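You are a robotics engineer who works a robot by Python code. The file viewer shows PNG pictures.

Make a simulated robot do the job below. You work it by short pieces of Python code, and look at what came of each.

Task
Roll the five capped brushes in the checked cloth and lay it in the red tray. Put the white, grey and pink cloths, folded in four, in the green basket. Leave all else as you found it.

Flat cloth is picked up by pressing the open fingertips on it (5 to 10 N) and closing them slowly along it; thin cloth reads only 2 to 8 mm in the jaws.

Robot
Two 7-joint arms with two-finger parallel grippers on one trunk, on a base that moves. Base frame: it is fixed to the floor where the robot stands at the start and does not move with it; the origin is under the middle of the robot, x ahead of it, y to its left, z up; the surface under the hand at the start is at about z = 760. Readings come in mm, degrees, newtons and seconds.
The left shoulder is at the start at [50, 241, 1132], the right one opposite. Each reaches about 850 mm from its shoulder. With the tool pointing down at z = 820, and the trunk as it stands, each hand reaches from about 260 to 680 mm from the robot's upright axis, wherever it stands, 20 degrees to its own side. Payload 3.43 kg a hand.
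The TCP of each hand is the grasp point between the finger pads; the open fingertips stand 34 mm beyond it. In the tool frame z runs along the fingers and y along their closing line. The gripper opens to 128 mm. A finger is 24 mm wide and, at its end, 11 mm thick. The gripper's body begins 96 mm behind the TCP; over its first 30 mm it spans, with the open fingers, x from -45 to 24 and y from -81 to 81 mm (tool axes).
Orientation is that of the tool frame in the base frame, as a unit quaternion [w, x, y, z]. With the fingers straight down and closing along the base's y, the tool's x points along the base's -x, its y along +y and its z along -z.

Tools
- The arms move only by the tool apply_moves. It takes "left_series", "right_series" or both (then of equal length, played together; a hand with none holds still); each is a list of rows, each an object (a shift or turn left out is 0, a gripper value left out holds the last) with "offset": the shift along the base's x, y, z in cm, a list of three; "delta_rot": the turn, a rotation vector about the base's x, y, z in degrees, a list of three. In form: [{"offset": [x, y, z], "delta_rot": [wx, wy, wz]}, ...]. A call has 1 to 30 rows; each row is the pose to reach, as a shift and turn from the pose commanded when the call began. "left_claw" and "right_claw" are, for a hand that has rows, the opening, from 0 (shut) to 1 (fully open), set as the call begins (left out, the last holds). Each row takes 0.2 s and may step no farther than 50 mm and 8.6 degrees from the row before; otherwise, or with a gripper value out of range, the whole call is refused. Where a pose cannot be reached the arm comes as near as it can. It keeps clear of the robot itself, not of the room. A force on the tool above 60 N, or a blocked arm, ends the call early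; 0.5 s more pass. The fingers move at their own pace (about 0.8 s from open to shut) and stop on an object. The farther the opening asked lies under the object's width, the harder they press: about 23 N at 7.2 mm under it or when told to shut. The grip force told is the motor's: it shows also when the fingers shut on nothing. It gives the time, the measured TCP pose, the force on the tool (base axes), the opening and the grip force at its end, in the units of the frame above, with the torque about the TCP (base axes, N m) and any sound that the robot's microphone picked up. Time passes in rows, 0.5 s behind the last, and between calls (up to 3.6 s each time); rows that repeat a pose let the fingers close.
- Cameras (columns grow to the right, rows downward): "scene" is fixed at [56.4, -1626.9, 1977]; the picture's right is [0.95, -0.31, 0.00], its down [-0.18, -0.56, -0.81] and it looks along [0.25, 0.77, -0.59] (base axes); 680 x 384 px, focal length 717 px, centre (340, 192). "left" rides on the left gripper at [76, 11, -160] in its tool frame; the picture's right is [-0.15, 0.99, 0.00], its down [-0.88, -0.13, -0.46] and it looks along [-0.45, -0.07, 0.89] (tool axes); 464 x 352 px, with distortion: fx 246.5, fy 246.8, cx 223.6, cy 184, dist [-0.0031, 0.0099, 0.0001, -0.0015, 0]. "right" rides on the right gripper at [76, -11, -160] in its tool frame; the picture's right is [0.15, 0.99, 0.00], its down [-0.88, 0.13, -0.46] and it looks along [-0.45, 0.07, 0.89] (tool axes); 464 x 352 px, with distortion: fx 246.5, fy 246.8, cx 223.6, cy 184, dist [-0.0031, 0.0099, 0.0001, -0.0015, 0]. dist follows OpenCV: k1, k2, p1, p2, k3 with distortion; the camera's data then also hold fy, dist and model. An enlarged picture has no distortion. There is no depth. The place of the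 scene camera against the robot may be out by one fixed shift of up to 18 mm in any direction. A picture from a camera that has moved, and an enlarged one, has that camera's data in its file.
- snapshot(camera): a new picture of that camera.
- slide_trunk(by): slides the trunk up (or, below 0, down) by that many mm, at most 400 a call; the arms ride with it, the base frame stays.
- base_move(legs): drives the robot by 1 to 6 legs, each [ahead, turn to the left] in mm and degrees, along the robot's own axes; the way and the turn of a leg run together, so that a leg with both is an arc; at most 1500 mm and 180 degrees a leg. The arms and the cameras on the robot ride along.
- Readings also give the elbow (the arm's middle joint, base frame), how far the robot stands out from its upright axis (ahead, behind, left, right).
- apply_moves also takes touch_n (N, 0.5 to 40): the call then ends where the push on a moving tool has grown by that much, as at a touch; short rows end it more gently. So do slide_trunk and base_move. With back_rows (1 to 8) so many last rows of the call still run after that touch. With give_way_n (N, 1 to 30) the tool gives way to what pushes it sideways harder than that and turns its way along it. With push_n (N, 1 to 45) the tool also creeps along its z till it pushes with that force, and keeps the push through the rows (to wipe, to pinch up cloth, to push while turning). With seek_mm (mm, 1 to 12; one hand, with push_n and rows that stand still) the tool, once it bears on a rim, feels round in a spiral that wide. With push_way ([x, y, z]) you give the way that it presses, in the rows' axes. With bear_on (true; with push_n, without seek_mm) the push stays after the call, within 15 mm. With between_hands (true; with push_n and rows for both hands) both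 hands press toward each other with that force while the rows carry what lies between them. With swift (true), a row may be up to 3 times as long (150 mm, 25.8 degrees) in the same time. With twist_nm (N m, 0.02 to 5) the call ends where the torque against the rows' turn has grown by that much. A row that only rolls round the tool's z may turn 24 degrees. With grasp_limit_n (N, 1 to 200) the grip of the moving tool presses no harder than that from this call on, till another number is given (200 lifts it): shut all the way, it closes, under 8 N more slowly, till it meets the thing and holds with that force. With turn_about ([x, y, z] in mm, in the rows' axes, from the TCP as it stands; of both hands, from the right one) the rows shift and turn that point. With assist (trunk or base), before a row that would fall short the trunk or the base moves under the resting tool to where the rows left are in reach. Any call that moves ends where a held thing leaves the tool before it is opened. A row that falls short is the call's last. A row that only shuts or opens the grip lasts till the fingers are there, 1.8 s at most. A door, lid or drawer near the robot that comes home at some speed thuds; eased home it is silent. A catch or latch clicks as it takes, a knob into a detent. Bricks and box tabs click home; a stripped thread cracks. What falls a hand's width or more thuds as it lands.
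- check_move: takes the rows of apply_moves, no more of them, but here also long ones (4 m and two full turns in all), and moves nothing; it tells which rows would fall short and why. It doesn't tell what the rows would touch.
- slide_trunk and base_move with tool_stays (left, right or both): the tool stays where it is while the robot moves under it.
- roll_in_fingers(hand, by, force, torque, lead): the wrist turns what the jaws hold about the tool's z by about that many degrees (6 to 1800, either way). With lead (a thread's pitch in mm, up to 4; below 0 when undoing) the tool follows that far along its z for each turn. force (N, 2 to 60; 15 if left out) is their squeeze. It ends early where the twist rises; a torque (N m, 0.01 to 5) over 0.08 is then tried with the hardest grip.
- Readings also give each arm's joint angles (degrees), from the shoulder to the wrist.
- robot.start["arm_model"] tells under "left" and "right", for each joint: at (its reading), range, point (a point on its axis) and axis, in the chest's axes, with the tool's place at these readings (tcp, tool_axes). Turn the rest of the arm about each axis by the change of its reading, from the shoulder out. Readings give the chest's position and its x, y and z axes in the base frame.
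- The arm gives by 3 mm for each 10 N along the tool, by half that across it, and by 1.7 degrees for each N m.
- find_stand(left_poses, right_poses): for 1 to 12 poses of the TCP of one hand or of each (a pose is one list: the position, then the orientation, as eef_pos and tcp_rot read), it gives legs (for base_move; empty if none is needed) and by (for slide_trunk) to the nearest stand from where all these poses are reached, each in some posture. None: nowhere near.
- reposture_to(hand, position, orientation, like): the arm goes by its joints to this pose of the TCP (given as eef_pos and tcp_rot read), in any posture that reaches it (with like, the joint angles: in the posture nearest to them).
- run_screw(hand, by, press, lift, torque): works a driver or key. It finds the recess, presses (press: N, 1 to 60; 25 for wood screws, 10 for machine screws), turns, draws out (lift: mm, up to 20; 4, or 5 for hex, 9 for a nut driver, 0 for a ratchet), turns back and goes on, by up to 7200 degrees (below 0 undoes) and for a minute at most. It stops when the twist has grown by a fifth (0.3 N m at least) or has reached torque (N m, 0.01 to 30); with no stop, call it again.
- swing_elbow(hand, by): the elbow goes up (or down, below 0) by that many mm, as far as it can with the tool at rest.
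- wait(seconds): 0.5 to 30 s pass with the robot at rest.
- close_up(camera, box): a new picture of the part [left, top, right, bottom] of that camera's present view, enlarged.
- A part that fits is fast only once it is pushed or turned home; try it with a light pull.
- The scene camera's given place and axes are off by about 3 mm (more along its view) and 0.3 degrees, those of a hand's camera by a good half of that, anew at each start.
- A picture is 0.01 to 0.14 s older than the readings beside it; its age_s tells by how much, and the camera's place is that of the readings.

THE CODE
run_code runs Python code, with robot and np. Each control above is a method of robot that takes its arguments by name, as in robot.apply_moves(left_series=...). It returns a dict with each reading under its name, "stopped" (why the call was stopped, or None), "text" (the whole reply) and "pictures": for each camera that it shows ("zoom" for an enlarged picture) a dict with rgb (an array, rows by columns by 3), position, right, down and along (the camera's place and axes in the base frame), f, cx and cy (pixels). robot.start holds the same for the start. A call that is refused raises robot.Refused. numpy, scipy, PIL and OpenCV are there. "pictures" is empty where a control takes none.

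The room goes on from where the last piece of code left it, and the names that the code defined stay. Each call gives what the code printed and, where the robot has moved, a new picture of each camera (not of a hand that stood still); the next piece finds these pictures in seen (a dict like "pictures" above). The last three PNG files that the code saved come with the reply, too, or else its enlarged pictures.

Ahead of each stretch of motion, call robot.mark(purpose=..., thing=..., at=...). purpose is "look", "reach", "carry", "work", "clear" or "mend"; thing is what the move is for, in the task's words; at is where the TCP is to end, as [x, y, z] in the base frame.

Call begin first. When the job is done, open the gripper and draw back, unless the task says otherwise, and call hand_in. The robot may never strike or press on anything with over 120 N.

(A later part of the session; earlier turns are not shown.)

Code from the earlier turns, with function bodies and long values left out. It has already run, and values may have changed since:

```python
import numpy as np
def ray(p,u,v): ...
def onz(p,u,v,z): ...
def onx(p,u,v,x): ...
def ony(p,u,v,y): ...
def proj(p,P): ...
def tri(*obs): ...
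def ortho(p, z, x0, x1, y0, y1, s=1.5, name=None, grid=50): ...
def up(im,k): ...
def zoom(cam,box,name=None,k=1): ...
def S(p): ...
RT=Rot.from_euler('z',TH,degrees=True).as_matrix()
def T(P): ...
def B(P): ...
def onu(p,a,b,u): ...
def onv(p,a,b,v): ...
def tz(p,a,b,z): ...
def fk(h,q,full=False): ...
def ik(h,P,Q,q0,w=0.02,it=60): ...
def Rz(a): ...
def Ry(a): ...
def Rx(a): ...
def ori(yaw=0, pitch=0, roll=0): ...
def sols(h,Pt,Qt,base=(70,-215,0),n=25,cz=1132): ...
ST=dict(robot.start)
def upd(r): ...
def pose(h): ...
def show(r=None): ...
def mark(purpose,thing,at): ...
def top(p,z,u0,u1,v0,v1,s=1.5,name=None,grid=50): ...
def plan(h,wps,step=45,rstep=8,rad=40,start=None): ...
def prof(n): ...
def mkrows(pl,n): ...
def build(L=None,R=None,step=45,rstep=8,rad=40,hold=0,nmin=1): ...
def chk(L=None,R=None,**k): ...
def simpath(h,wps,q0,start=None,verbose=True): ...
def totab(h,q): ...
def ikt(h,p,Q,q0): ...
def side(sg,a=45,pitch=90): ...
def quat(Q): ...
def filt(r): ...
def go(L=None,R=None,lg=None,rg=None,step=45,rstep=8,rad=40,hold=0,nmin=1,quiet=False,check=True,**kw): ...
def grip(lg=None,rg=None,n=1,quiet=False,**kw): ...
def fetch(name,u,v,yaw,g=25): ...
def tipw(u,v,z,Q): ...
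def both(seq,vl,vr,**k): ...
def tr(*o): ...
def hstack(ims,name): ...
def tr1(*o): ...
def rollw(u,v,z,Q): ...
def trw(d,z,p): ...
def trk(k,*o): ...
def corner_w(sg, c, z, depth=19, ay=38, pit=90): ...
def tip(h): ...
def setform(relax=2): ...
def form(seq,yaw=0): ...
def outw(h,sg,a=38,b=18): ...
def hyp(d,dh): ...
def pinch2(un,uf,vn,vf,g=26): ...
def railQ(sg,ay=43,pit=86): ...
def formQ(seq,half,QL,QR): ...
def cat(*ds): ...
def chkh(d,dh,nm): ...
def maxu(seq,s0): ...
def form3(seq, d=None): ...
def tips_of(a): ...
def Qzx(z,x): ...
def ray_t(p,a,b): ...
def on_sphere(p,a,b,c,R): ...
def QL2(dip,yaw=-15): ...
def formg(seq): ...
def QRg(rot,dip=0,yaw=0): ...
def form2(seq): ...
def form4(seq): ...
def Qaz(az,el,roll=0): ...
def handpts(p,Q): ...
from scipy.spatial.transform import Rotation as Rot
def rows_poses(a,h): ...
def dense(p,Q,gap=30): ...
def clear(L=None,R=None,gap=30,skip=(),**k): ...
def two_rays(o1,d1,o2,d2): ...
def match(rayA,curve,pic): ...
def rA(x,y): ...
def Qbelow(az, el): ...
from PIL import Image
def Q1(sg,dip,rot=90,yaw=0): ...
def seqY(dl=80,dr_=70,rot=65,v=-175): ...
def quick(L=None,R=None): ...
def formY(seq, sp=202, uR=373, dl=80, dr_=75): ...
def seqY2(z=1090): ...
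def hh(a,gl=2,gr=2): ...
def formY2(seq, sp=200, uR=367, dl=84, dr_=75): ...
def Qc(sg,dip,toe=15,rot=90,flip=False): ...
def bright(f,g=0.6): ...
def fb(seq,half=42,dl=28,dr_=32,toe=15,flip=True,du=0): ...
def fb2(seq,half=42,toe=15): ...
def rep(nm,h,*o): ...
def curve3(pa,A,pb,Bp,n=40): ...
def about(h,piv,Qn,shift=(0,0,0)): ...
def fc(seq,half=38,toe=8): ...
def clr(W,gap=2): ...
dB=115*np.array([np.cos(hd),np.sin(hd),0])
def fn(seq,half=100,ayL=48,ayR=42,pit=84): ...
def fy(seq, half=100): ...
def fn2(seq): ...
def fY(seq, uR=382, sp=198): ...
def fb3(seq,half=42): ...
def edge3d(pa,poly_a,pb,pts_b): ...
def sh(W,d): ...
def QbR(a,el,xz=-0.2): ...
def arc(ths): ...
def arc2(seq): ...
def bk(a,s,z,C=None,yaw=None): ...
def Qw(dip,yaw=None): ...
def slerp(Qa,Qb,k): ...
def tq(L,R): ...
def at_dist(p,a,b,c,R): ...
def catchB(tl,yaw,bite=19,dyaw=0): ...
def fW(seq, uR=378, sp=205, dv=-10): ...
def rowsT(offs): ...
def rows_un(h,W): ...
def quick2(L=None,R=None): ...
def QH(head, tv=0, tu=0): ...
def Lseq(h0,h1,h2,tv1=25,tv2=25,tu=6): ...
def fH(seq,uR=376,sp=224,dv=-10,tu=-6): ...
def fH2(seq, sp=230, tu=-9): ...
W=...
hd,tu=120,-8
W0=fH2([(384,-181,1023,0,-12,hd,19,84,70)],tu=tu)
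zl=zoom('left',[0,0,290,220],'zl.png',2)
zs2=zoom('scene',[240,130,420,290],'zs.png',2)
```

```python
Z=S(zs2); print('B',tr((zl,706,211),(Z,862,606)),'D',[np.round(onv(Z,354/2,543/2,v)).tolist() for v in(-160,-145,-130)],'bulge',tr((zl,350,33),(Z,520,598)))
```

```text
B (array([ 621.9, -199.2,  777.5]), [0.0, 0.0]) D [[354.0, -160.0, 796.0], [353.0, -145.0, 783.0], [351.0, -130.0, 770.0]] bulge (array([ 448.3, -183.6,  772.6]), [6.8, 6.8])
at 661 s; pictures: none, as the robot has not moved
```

```python
def fH3(seq,tu=-9):
    # uR,uL,v,z, dv,dz of right, left heading, left lean, right dip, right pitch
    return dict(L=[tipw(uL,v,z,QH(hd,tv,tu)) for u,uL,v,z,dv,dz,hd,tv,dr_,pr_ in seq],R=[tipw(u,v+dv,z+dz,Q1(-1,dr_,pr_)) for u,uL,v,z,dv,dz,hd,tv,dr_,pr_ in seq])
hd=118
W=fH3([(396,624,-188,1019,0,-15,hd,19,84,72),(397,625,-210,1000,0,-15,hd,20,83,73),(396,623,-256,970,-2,-13,hd,22,81,74),(393,619,-302,924,-4,-11,hd,24,80,76),(390,615,-350,868,-6,-10,hd,27,80,78),(389,613,-368,848,-6,-9,hd,28,80,80)])
W2=fH3([(385,615,-325,845,-8,-6,hd+3,28,85,80),(380,618,-270,822,-10,-3,hd+8,28,92,80),(376,620,-232,795,-11,0,hd+13,28,98,80),(376,620,-213,772,-11,0,hd+16,28,100,80)])
a=build(**W,step=20); t=robot.check_move(**a)['text']; print(len(a['left_series']),t[:200]); clear(**W,gap=2,skip=('pink',),step=20)
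t2=quick2(W['L']+W2['L'],W['R']+W2['R']); print(t2[:200])
if 'every row' in t and 'every row' in t2:
    mark('work','white cloth',W['R'][-1][0])
    r=go(**W,step=20)
    pl=robot.snapshot(camera='left')['pictures']['left']; pr=robot.snapshot(camera='right')['pictures']['right']
    Image.fromarray(up(pl['rgb'],2)).save('l.png'); Image.fromarray(up(pr['rgb'],2)).save('r.png'); zs2=zoom('scene',[240,210,420,330],'zs.png',2)
```

```text
15 every row is in reach
left {'rail': (18, 2)}
right {}
every row is in reach
t 664.9 stopped: None
left [ 607.8 -352.7  877.1] z [0.14, -0.47, -0.87] x [-0.4, 0.78, -0.48] gap 1.5 grip 23.0 F [ 0.   0.2 -0.4] q [93, 10, -106, 54, -69, 51, 170]
right [ 383.9 -380.   871.3] z [0.17, 0.17, -0.97] x [0.98, 0.0, 0.17] gap 1.9 grip 22.4 F [-1.5  1.2  2.1] q [105, 36, -113, 111, 94, -59, -124]
at 665 s; pictures: scene, right, left, l.png, r.png, zs.png
```

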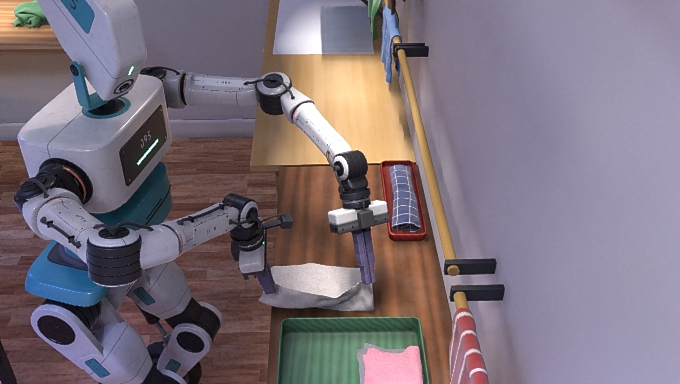

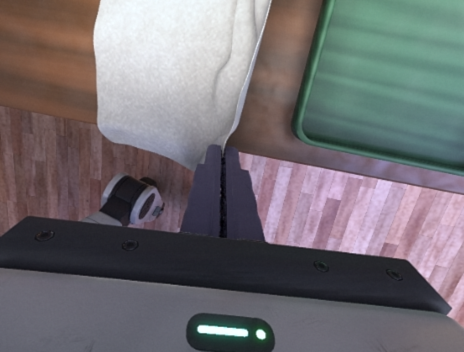

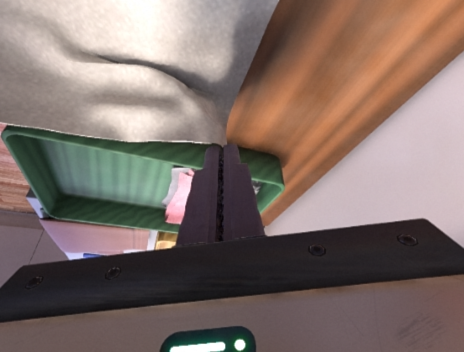

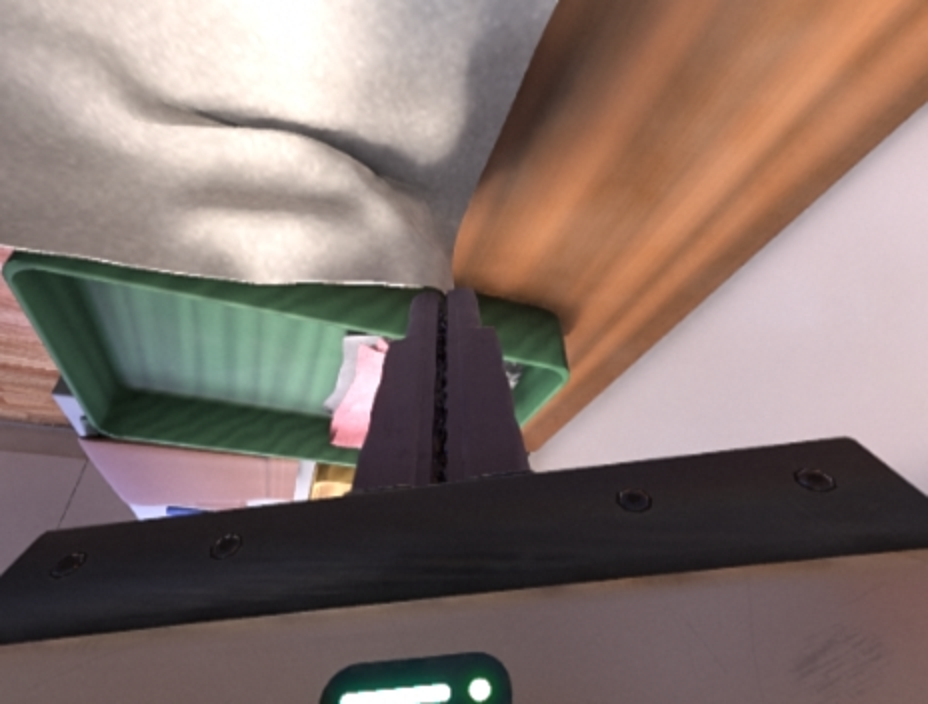

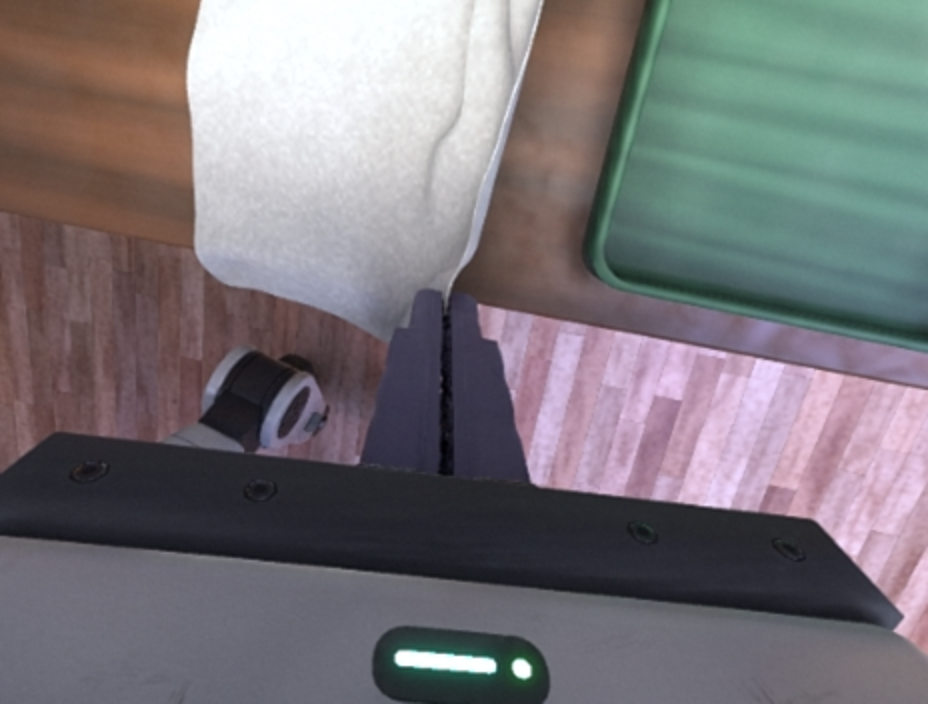

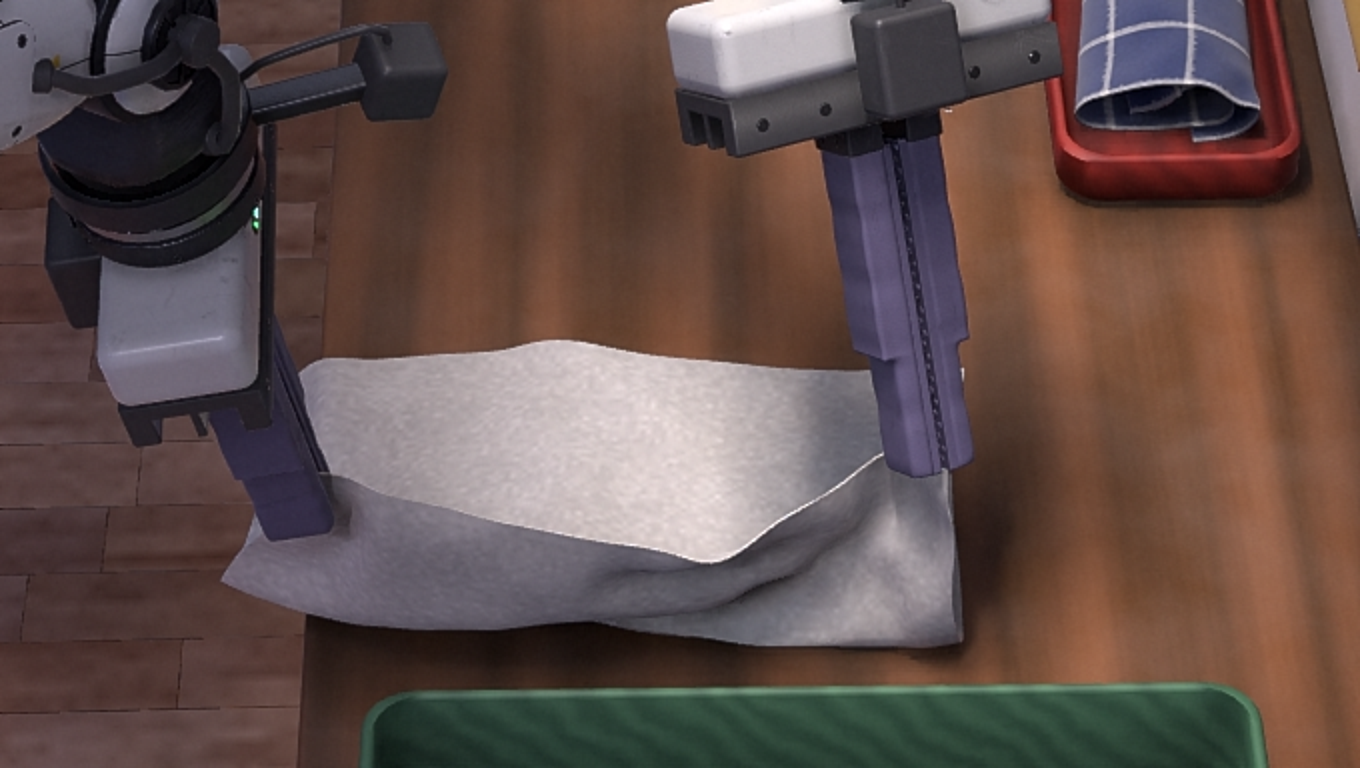

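```python
Z=S(zs2)
for px in ((963,368),(850,371),(700,360),(555,340),(450,354),(325,359),(303,372)): print(px,np.round(tz(Z,px[0]/2,px[1]/2,761)))
for px in ((188,80),(195,245),(205,268),(228,285),(290,298),(345,320),(385,340)): print(px,[np.round(tz(pr,px[0]/2,px[1]/2,z))[:2].tolist() for z in (745,755,761)])
print('near bulge',[np.round(tz(Z,221/2,579/2,z)).tolist() for z in (765,775,785)])
zr=zoom('right',[80,90,240,190],'zr.png',2); bright('zr.png',1.3); zs3=zoom('scene',[250,250,310,315],'zs.png',2)
```

```text
(963, 368) [ 637. -224.  761.]
(850, 371) [ 592. -224.  761.]
(700, 360) [ 533. -215.  761.]
(555, 340) [ 476. -202.  761.]
(450, 354) [ 435. -208.  761.]
(325, 359) [ 386. -210.  761.]
(303, 372) [ 378. -217.  761.]
(188, 80) [[479.0, -189.0], [477.0, -196.0], [476.0, -200.0]]
(195, 245) [[386.0, -196.0], [387.0, -203.0], [388.0, -207.0]]
(205, 268) [[373.0, -203.0], [374.0, -210.0], [376.0, -214.0]]
(228, 285) [[365.0, -219.0], [367.0, -225.0], [368.0, -229.0]]
(290, 298) [[365.0, -261.0], [367.0, -266.0], [368.0, -269.0]]
(345, 320) [[358.0, -299.0], [360.0, -302.0], [362.0, -304.0]]
(385, 340) [[350.0, -326.0], [353.0, -328.0], [355.0, -330.0]]
near bulge [[353.0, -334.0, 765.0], [354.0, -344.0, 775.0], [355.0, -354.0, 785.0]]
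at 665 s; pictures: zr.png, zs.png
```

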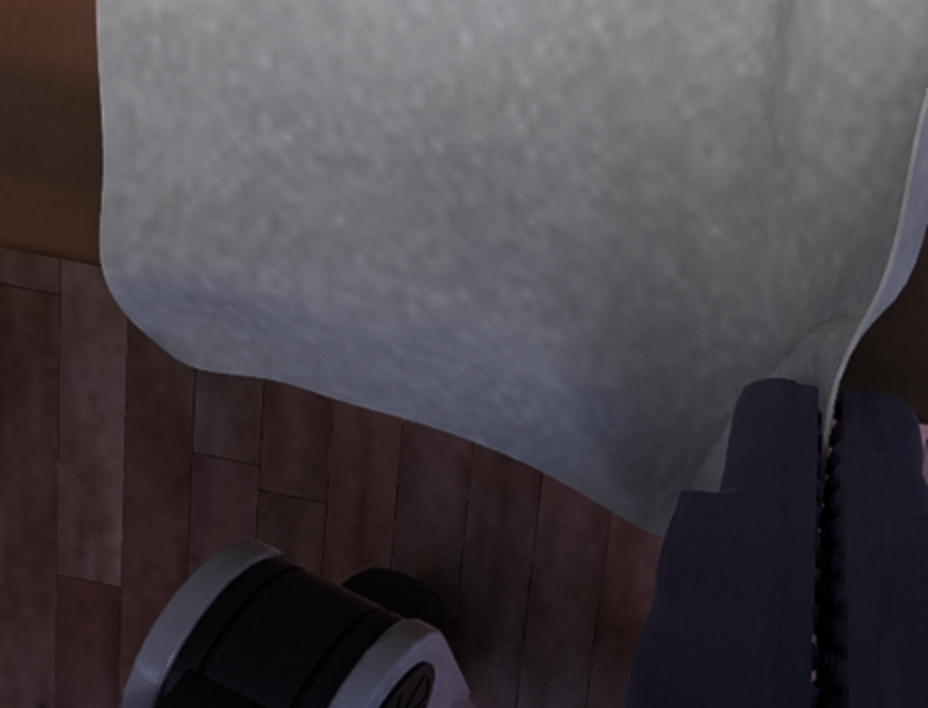

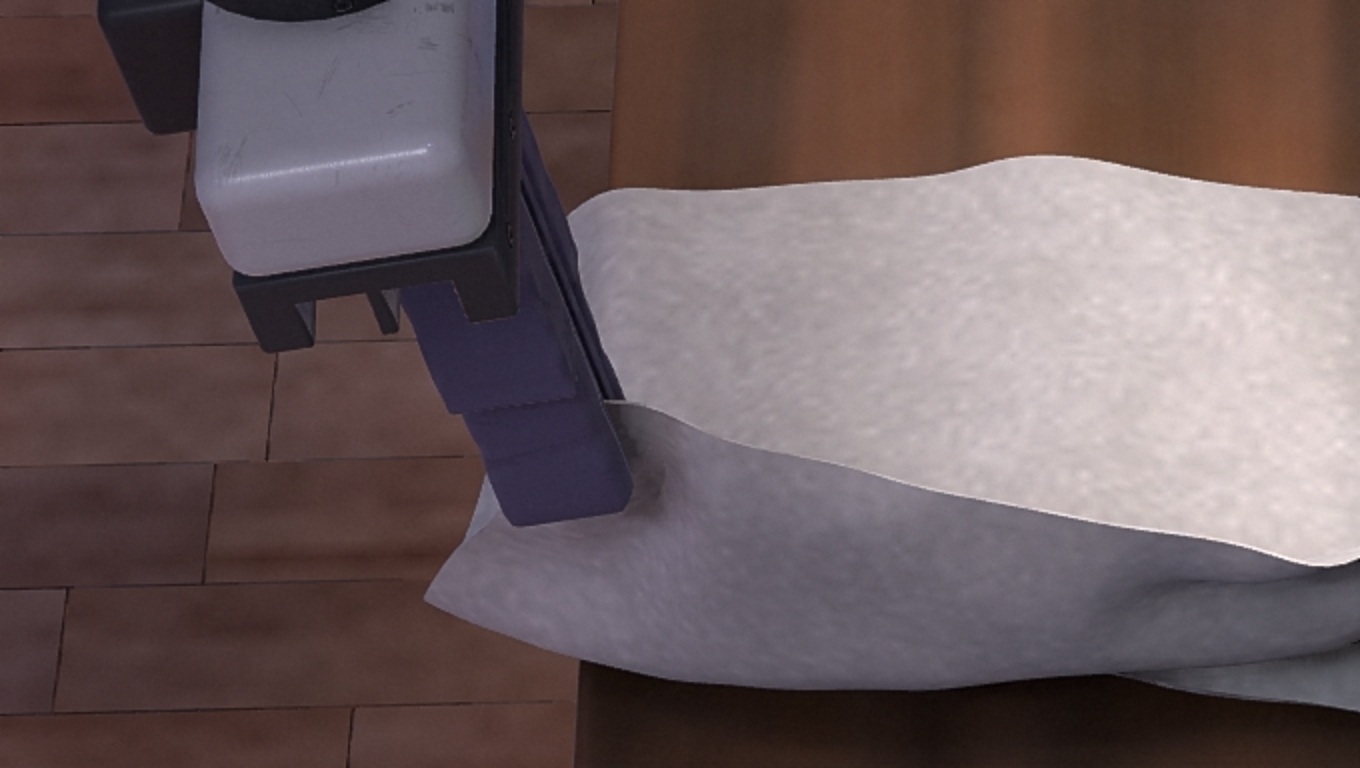

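```python
W2=fH3([(386,614,-330,845,-4,-6,hd+3,28,85,80),(382,616,-285,823,-1,-3,hd+8,28,92,80),(379,616,-252,797,3,0,hd+13,28,98,80),(378,615,-236,776,5,0,hd+16,28,100,81)])
a=build(**W2,step=17,rad=15); t=robot.check_move(**a)['text']; print(len(a['left_series']),t[:200]); clear(**W2,gap=2,skip=('pink',),step=17)
if 'every row' in t:
    mark('work','white cloth',W2['R'][-1][0])
    r=go(**W2,step=17,rad=15)
    pl=robot.snapshot(camera='left')['pictures']['left']; pr=robot.snapshot(camera='right')['pictures']['right']
    Image.fromarray(up(pl['rgb'],2)).save('l.png'); Image.fromarray(up(pr['rgb'],2)).save('r.png'); zs2=zoom('scene',[240,225,400,320],'zs.png',2)
```

```text
12 every row is in reach
left {'table': (8, 12)}
right {'table': (16, 12)}
t 667.7 stopped: None
left [ 610.9 -219.7  806.2] z [0.14, -0.47, -0.87] x [-0.63, 0.63, -0.45] gap 1.5 grip 22.7 F [-0.4 -0.3  1.2] q [97, 27, -125, 71, -55, 36, 173]
right [ 372.8 -225.   809.6] z [0.15, -0.17, -0.97] x [0.99, -0.0, 0.15] gap 1.9 grip 23.3 F [-0.7  0.3  4.5] q [101, -6, -116, 94, 90, -71, -95]
at 668 s; pictures: scene, right, left, l.png, r.png, zs.png
```

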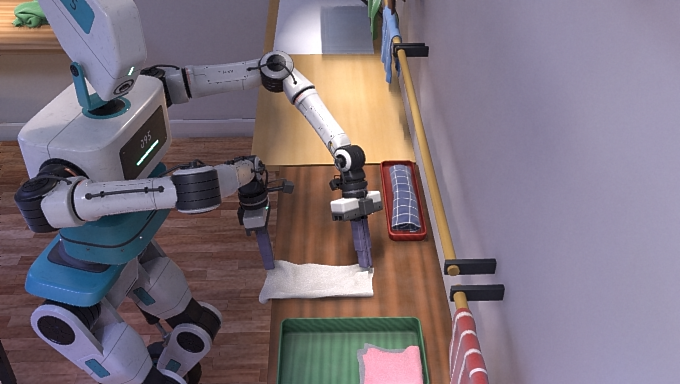

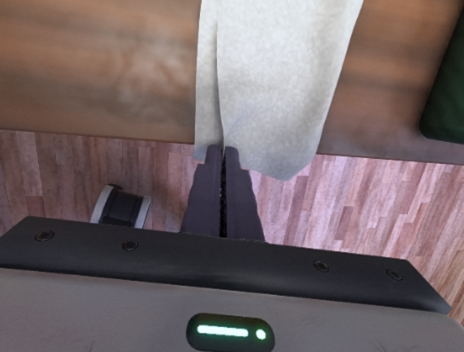

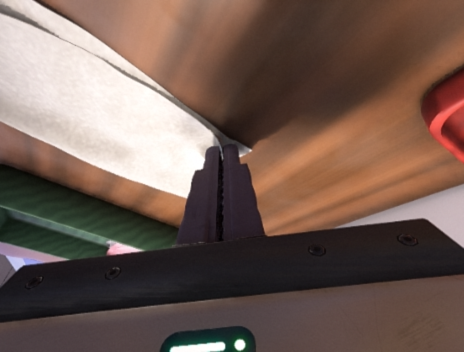

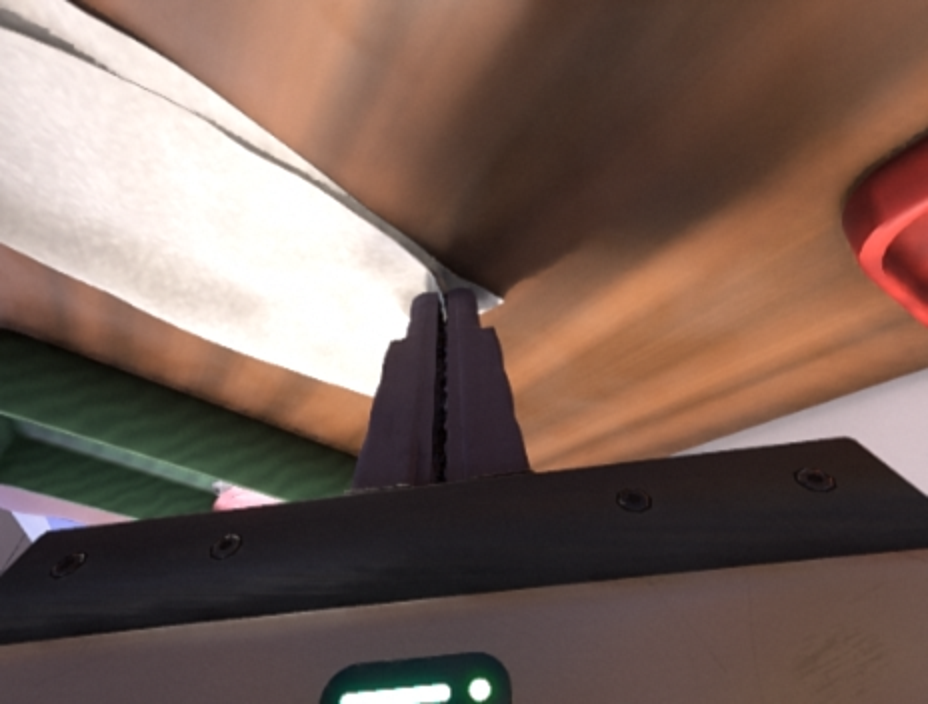

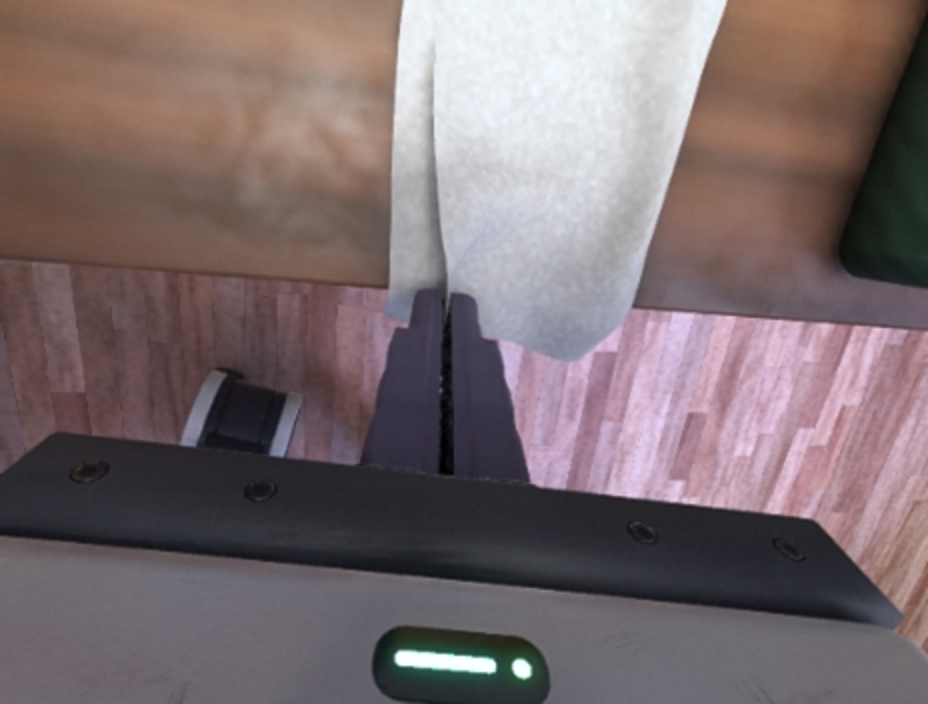

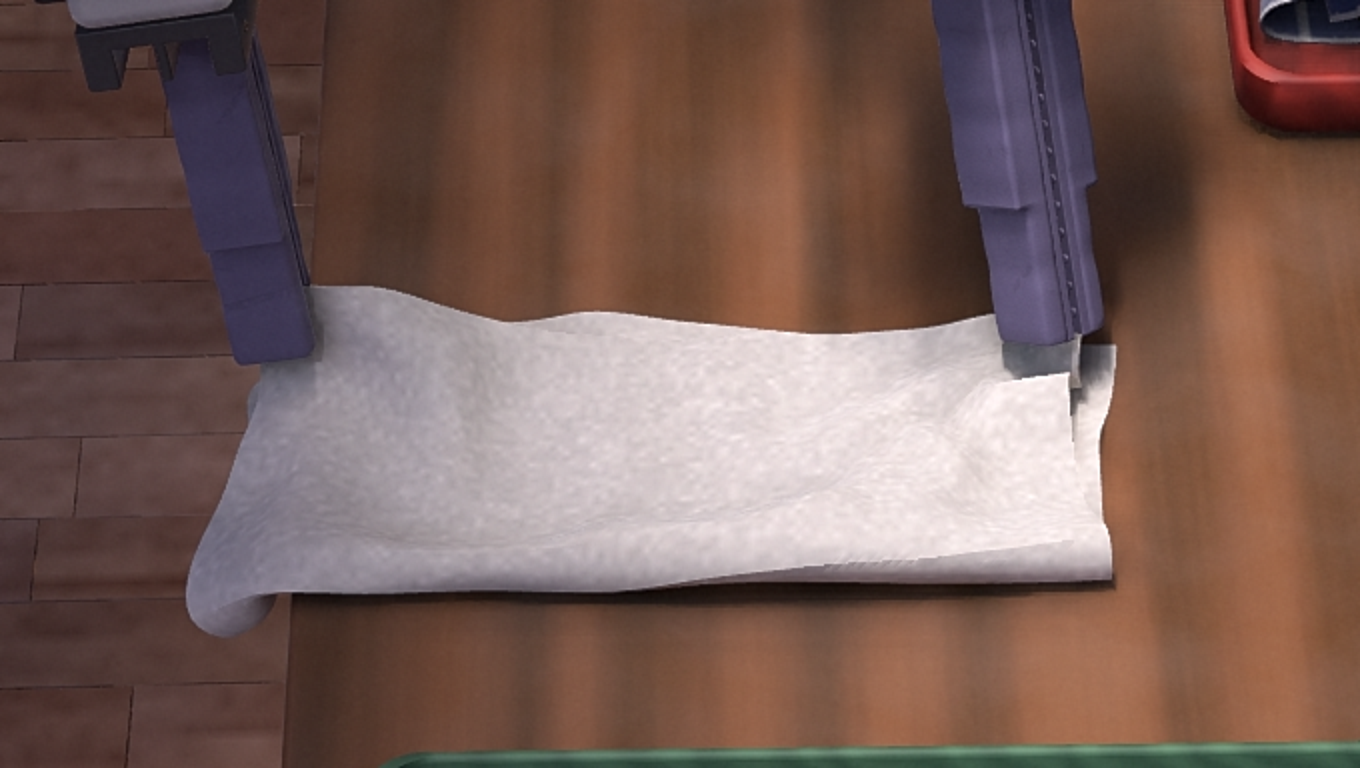

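```python
Z=S(zs2); zr=zoom('right',[170,110,340,200],'zr.png',2); bright('zr.png',1.2); zl=zoom('left',[130,70,280,190],'zl.png',2); bright('zl.png',1.6)
for px in ((1116,345),(1111,578),(850,583),(600,592),(290,593),(590,312),(830,335)): print(px,np.round(tz(Z,px[0]/2,px[1]/2,763)))
print('tip',tr((Z,187,590),(pr,570,360)), tr((Z,225,636),(pr,570,360)),tr((Z,225,636),(pr,610,335)))
for o in edge3d(Z,[(262,365),(240,440),(215,510),(195,555),(187,590),(195,620),(225,636),(255,625),(275,597)],pr,[(500,340),(540,352),(570,360),(595,347),(620,325),(632,305)]): print(o)
print('D',tr((Z,248,405),(pr,400,322)),np.round(tz(pr,385/2,315/2,755)))
```

```text
(1116, 345) [ 636. -226.  763.]
(1111, 578) [ 627. -328.  763.]
(850, 583) [ 549. -328.  763.]
(600, 592) [ 475. -329.  763.]
(290, 593) [ 384. -326.  763.]
(590, 312) [ 472. -206.  763.]
(830, 335) [ 547. -219.  763.]
tip (array([ 352.5, -305.4,  744.4]), [1.2, 1.2]) (array([ 356.5, -311.2,  733.1]), [5.9, 5.9]) (array([ 366.3, -325.3,  744.4]), [2.6, 2.6])
([370.7, -254.0, 776.5], np.float64(0.0))
([363.3, -278.3, 765.8], np.float64(0.0))
([360.6, -293.8, 766.8], np.float64(0.0))
([361.0, -319.8, 741.3], np.float64(0.0))
([376.9, -323.2, 754.5], np.float64(0.0))
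([383.7, -324.5, 759.1], np.float64(8.9))
D (array([ 365.1, -214.5,  735.3]), [0.4, 0.4]) [ 373. -205.  755.]
at 668 s; pictures: zr.png, zl.png
```

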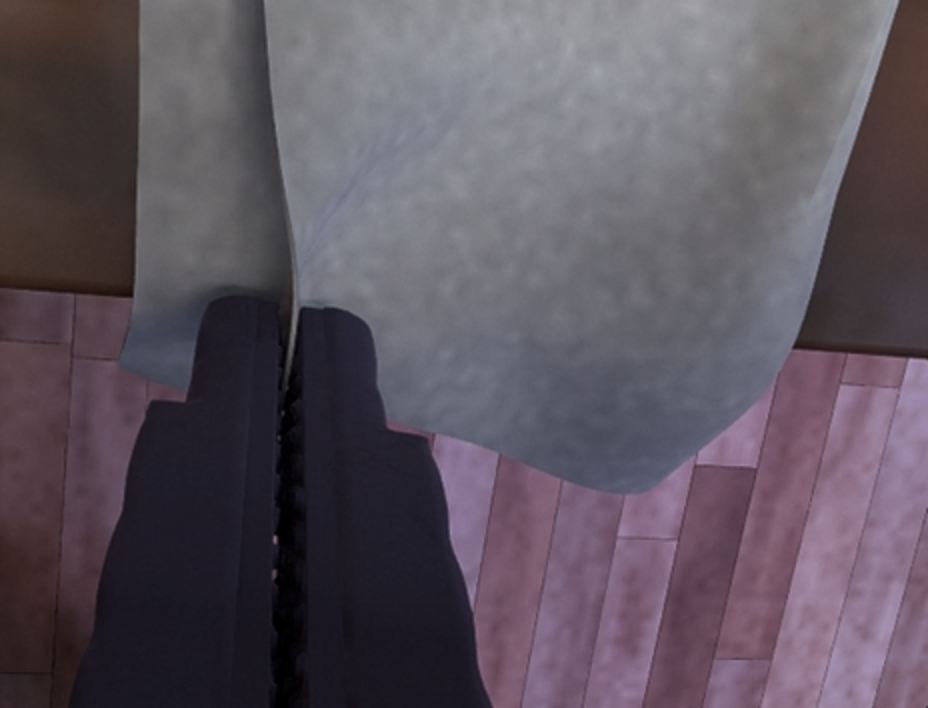

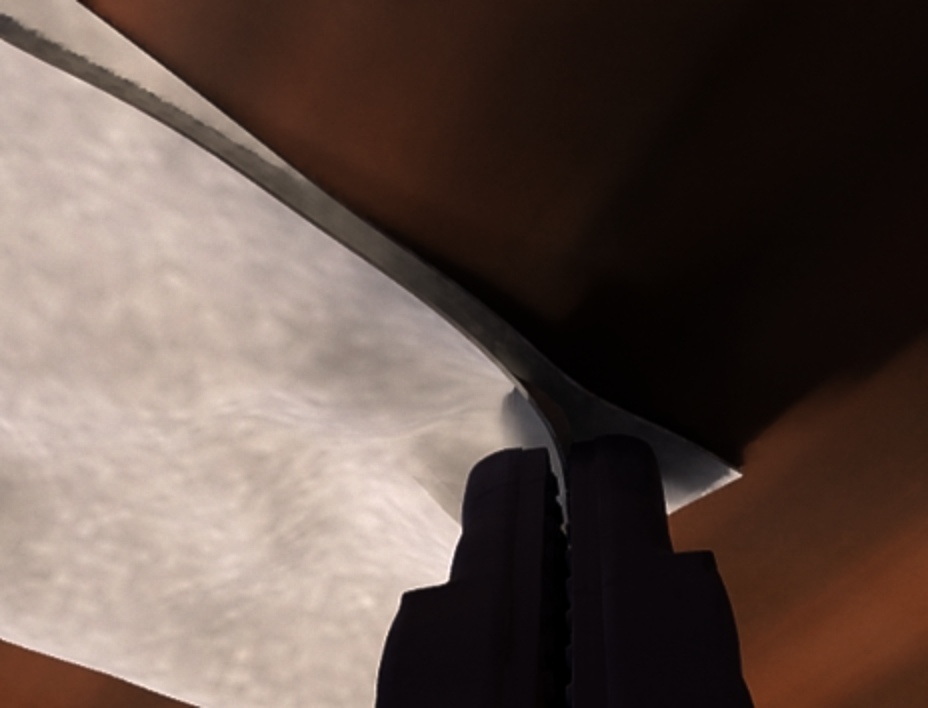

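```python
QLf=pose('left')[1]; QRf=pose('right')[1]
L=[tipw(615,-234,773.5,QLf)]; R=[tipw(375,-230,772,QRf)]
L2=[tipw(617,-222,786,QLf),tipw(606,-208,825,QLf)]; R2=[tipw(375,-214,783,QRf),tipw(376,-208,800,QRf),tipw(382,-222,835,Q1(-1,94,82))]
t=quick2(L+L2+L2[-1:],R+R2); print(t)
if 'every row' in t:
    mark('work','white cloth',R[0][0]); go(L,R,step=8,quiet=True)
    mark('clear','white cloth',R2[-1][0]); grip(13,13,n=2,quiet=True)
    r=go(L2,R2,step=16,rad=10)
    pl=robot.snapshot(camera='left')['pictures']['left']; pr=robot.snapshot(camera='right')['pictures']['right']
    Image.fromarray(up(pl['rgb'],2)).save('l.png'); Image.fromarray(up(pr['rgb'],2)).save('r.png'); zs2=zoom('scene',[240,225,400,320],'zs.png',2)
```

```text
every row is in reach
t 671.1 stopped: None
left [ 601.3 -192.   855. ] z [0.14, -0.47, -0.87] x [-0.63, 0.63, -0.45] gap 12.5 grip 0.1 F [-0.8 -0.2 -0.4] q [106, 32, -130, 80, -51, 37, 173]
right [ 377.4 -219.   868.6] z [0.14, -0.07, -0.99] x [0.99, 0.0, 0.14] gap 12.9 grip 0.1 F [-1.5 -0.2 -0.1] q [105, -1, -108, 97, 94, -73, -99]
at 671 s; pictures: scene, right, left, l.png, r.png, zs.png
```

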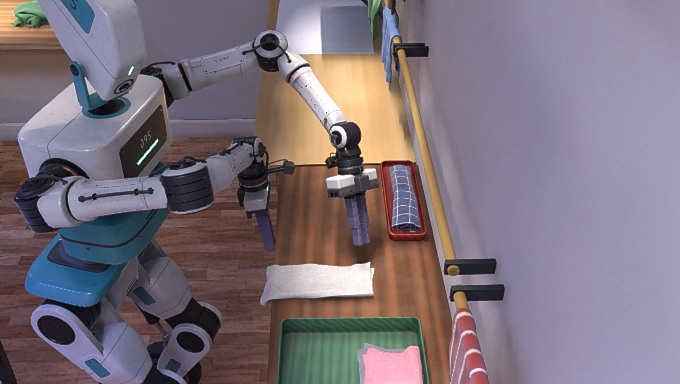

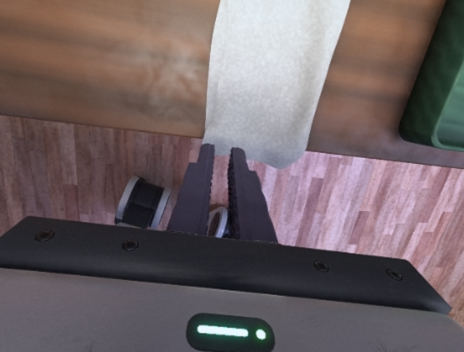

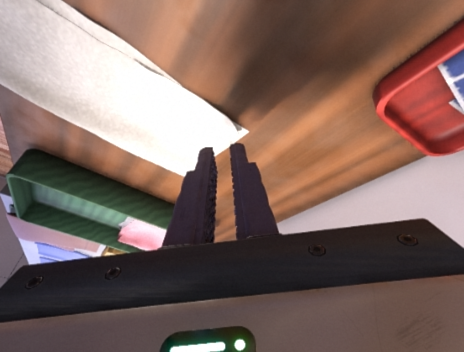

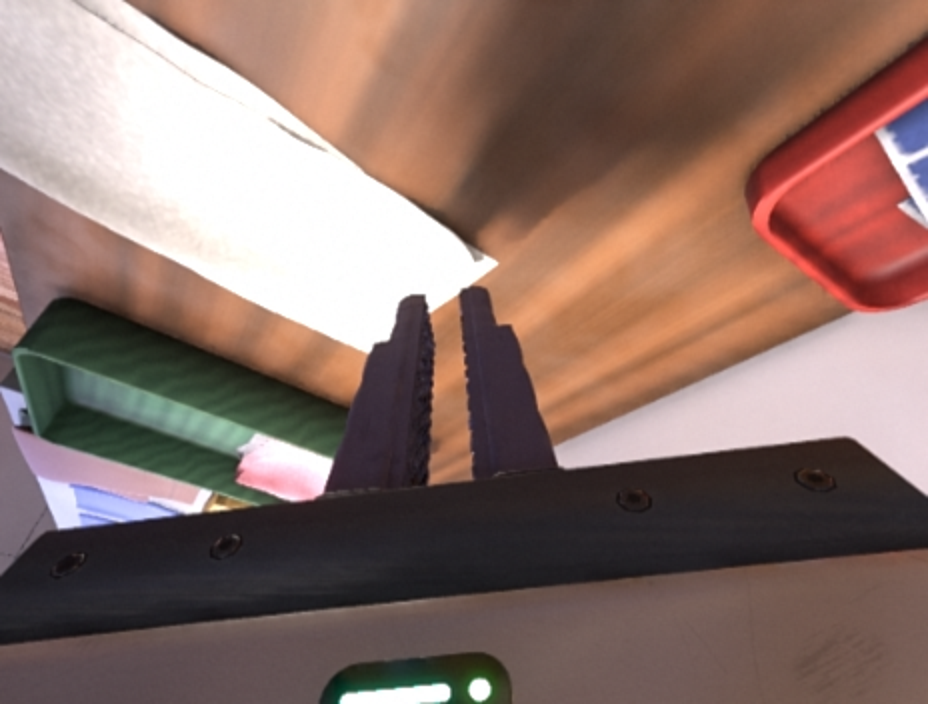

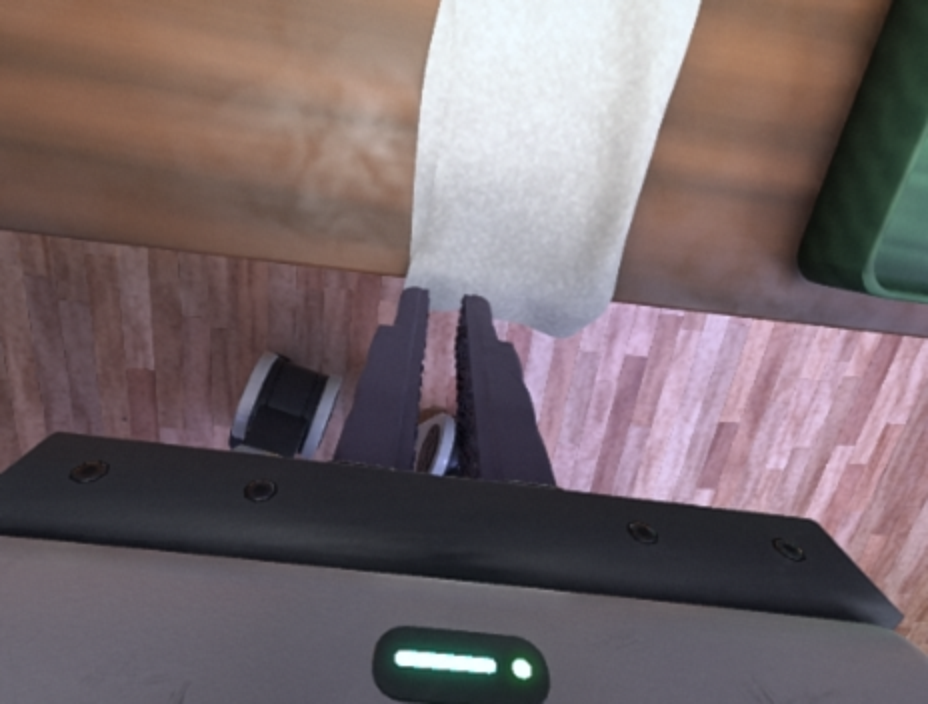

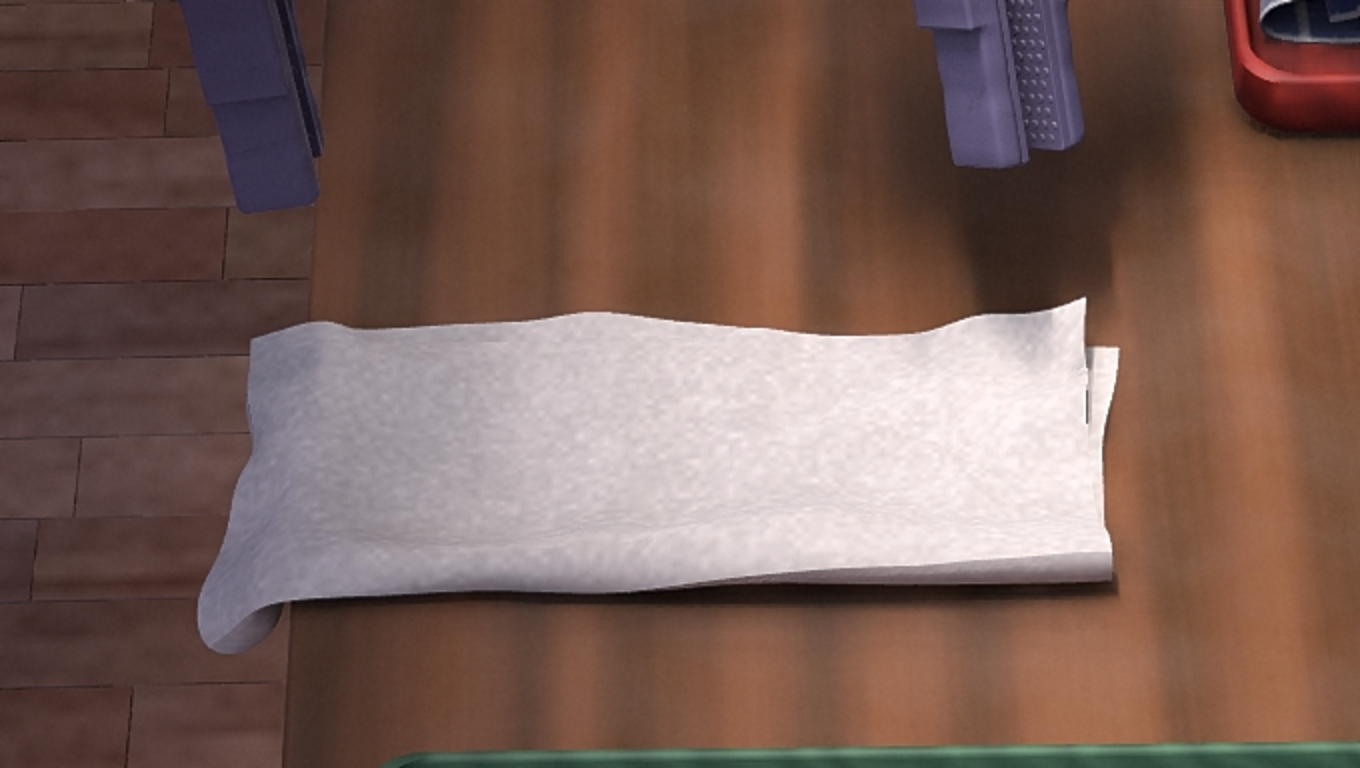

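```python
AM=robot.start['arm_model']
def fk(h,q,pts=False):
    m=AM[h]; R_=np.eye(3); t_=np.zeros(3); P=[]
    for i in range(7):
        ax=np.array(m['axis'][i]); pt=np.array(m['point'][i]); P.append(R_@pt+t_)
        Ri=Rot.from_rotvec(ax/np.linalg.norm(ax)*np.radians(q[i]-m['at'][i])).as_matrix()
        t_=R_@(pt-Ri@pt)+t_; R_=R_@Ri
    C=np.array(ST['chest axes']).T; c=np.array(ST['chest position'])
    p=T(C@(R_@np.array(m['tcp'])+t_)+c); Q=RT.T@C@R_@np.array(m['tool_axes']).T
    return (p,Q,np.array([T(C@x+c) for x in P])) if pts else (p,Q)
for h in('left','right'):
    p,Q=fk(h,ST[h+'_joint angles']); p0,Q0=pose(h); print(np.round(p-p0,1),np.round(np.degrees(Rot.from_matrix(Q@Q0.T).magnitude()),2))
from scipy.optimize import least_squares
def ik(h,p,Q,q0,w=0.02):
    rg=np.array(AM[h]['range']); q0=np.clip(q0,rg[:,0]+1,rg[:,1]-1)
    def res(q):
        p1,Q1_=fk(h,q); return np.r_[p1-p,3*np.degrees(Rot.from_matrix(Q1_@Q.T).as_rotvec()),w*(q-q0)]
    s=least_squares(res,q0,bounds=(rg[:,0],rg[:,1])); return np.round(s.x),round(float(np.linalg.norm(s.fun[:6])),1)
QRc=Qc(-1,32,12)
qa,e=ik('right',*tipw(430,-310,830,Q1(-1,86,84)),np.array(ST['right_joint angles'])); print(qa,e)
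qb,e=ik('right',*tipw(365,-400,850,QRc),np.array([50,51,-76,97,-59,46,12.])); print(qb,e)
for k in np.linspace(0,1,9):
    p,Q,P=fk('right',qa+(qb-qa)*k,True); print(round(k,2),np.round(p+34*Q[:,2]),np.round(Q[:,2],2),np.round(Q[:,0],2),'elbow',np.round(P[3]))
```

```text
[0.4 0.6 0.2] 0.08
[-0.6  0.6 -0.2] 0.15
[ 101.   17. -108.   94.   96.  -68. -120.] 0.0
[ 56.  62. -70.  99. -50.  59.  11.] 0.0
0.0 [ 434. -309.  833.] [ 0.1  0.1 -1. ] [ 1.  -0.   0.1] elbow [ 235. -566. 1176.]
0.12 [ 524. -294.  855.] [ 0.4  0.2 -0.9] [ 0.9 -0.3  0.4] elbow [ 223. -592. 1147.]
0.25 [ 587. -292.  905.] [ 0.7  0.4 -0.6] [ 0.7 -0.5  0.5] elbow [ 205. -616. 1120.]
0.38 [ 614. -299.  963.] [ 0.8  0.5 -0.4] [ 0.6 -0.7  0.4] elbow [ 183. -638. 1096.]
0.5 [ 603. -307. 1008.] [ 0.8  0.6 -0.1] [ 0.6 -0.7  0.4] elbow [ 157. -658. 1074.]
0.62 [ 562. -313. 1021.] [ 0.7  0.7 -0. ] [ 0.7 -0.6  0.3] elbow [ 128. -674. 1058.]
0.75 [ 504. -322.  994.] [ 0.5  0.8 -0.1] [ 0.8 -0.5  0.3] elbow [  96. -688. 1046.]
0.88 [ 436. -347.  931.] [ 0.3  0.9 -0.3] [ 0.9 -0.3  0.2] elbow [  64. -700. 1040.]
1.0 [ 362. -402.  848.] [ 0.2  0.8 -0.5] [ 1.  -0.2  0. ] elbow [  31. -709. 1039.]
at 671 s; pictures: none, as the robot has not moved
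```

```python
def fb4(seq,half=36,flip=False):
    return dict(L=[tipw(u,v+half,z,Qc(1,dl,toe,rot,flip)) for u,v,z,rot,dl,dr_,toe in seq],R=[tipw(u,v-half,z,Qc(-1,dr_,toe,rot)) for u,v,z,rot,dl,dr_,toe in seq])
QLc=Qc(1,30,14,90,False)
seq=[(372,-268,772,90,30,32,13),(380,-268,815,97,30,32,13),(392,-282,900,115,30,32,13),(400,-300,1000,135,30,32,13),(412,-400,1075,143,30,32,13),(420,-534,1085,143,30,32,13),(420,-534,1033,143,30,32,13),(475,-534,981,132,30,32,13),(530,-534,925,122,32,34,12),(572,-534,883,112,34,36,11),(520,-534,868,102,40,42,10),(485,-534,845,95,48,48,9),(460,-534,815,91,54,54,8),(446,-534,783,88,57,57,8)]
W=fb4(seq)
preL=[tipw(520,-170,860,QH(70,35,0)),tipw(400,-165,830,Qc(1,45,10)),tipw(364,-175,758,QLc)]
preR=[tipw(412,-306,790,Q1(-1,88,86)),tipw(364,-368,810,Qc(-1,45,10)),tipw(368,-362,758,QRc)]
print('L',quick2(preL+W['L'],None)[:400]); print('R',quick2(None,preR+W['R'])[:400])
print('Lfront',quick2(preL+W['L'][:4]+sh(W['L'][4:],-dB),None)[:400]); print('Rfront',quick2(None,preR+W['R'][:4]+sh(W['R'][4:],-dB))[:400])
```

```text
L left hand would fall short: row 8, 9, 10, 11, 12, 13, 14, 16, 17 (row 8: the arm would meet the other arm; short by 61.0 mm and 4.0 degrees; the last pose is in reach with the trunk moved by -100.0 mm; with assist the robot looks for a place from which the rows are in reach)
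R right hand would fall short: row 9, 10, 11, 12, 13, 14, 15, 16, 17 (row 9: joint 5, 6 at its end (1 is at the shoulder); short by 125.0 mm and 0.0 degrees; another posture of the arm reaches the last pose; with assist the robot looks for a place from which the rows are in reach)
Lfront left hand would fall short: row 8, 9, 10, 11, 12, 13, 14, 15, 16, 17 (row 8: the arm would meet the other arm; short by 118.0 mm and 7.0 degrees; the last pose is in reach with the trunk moved by 100.0 mm; with assist the robot looks for a place from which the rows are in reach)
Rfront right hand would fall short: row 9, 13 (row 9: joint 5, 6 at its end (1 is at the shoulder); short by 15.0 mm and 0.0 degrees; another posture of the arm reaches the last pose; with assist the robot looks for a place from which the rows are in reach)
at 671 s; pictures: scene
```

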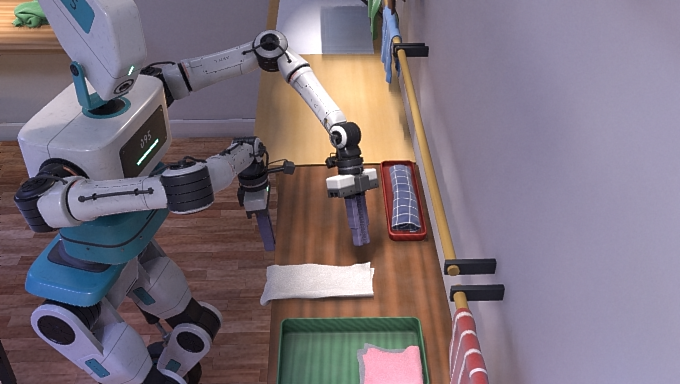

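```python
def mkseq(d=10,rot=135):
    return [(372,-268,772,90,30,32,13),(380,-268,815,97,28,28,13),(392,-282,900,115,22,22,13),(400,-300,1000,rot-5,d+5,d+5,13),(412,-400,1075,rot,d+5,d,13),(420,-534,1085,rot,d+5,d,13),(420,-534,1033,rot,d+5,d,13),(475,-534,981,rot-8,d+8,d+4,13),(530,-534,925,118,24,22,12),(572,-534,883,110,30,30,11),(520,-534,868,102,38,40,10),(485,-534,845,95,47,48,9),(460,-534,815,91,54,54,8),(446,-534,783,88,57,57,8)]
for d,rot in ((10,135),(0,135),(10,125)):
    W=fb4(mkseq(d,rot))
    print(d,rot,'back',quick2(preL+W['L'],preR+W['R'])[:500])
    print(d,rot,'front',quick2(preL+W['L'][:4]+sh(W['L'][4:],-dB),preR+W['R'][:4]+sh(W['R'][4:],-dB))[:500])
```

```text
10 135 back right hand would fall short: row 9, 10, 11, 12, 13, 14, 15, 16, 17 (row 9: joint 5, 6 at its end (1 is at the shoulder); short by 9.0 mm and 0.0 degrees; another posture of the arm reaches the last pose; with assist the robot looks for a place from which the rows are in reach)
10 135 front right hand would fall short: row 13 (row 13: joint 6, 7 at its end (1 is at the shoulder); short by 19.0 mm and 3.0 degrees; another posture of the arm reaches the last pose; with assist the robot looks for a place from which the rows are in reach)
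0 135 back right hand would fall short: row 11, 12, 13, 14, 15, 16, 17 (row 11: joint 6 at its end (1 is at the shoulder); short by 38.0 mm and 4.0 degrees; another posture of the arm reaches the last pose; with assist the robot looks for a place from which the rows are in reach)
0 135 front left hand would fall short: row 8 (row 8: joint 4 at its end (1 is at the shoulder); short by 33.0 mm and 1.0 degrees; the last pose is in reach with the trunk moved by 100.0 mm; with assist the robot looks for a place from which the rows are in reach)
right hand would fall short: row 13 (row 13: joint 6, 7 at its end (1 is at the shoulder); short by 19.0 mm and 3.0 degrees; another posture of the arm reaches the last pose; with assist the robot looks for a place from which the rows are in reach
10 125 back right hand would fall short: row 11, 12, 13, 14, 15, 16, 17 (row 11: joint 6 at its end (1 is at the shoulder); short by 56.0 mm and 6.0 degrees; another posture of the arm reaches the last pose; with assist the robot looks for a place from which the rows are in reach)
10 125 front right hand would fall short: row 13 (row 13: joint 6, 7 at its end (1 is at the shoulder); short by 19.0 mm and 3.0 degrees; another posture of the arm reaches the last pose; with assist the robot looks for a place from which the rows are in reach)
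at 671 s; pictures: scene
```

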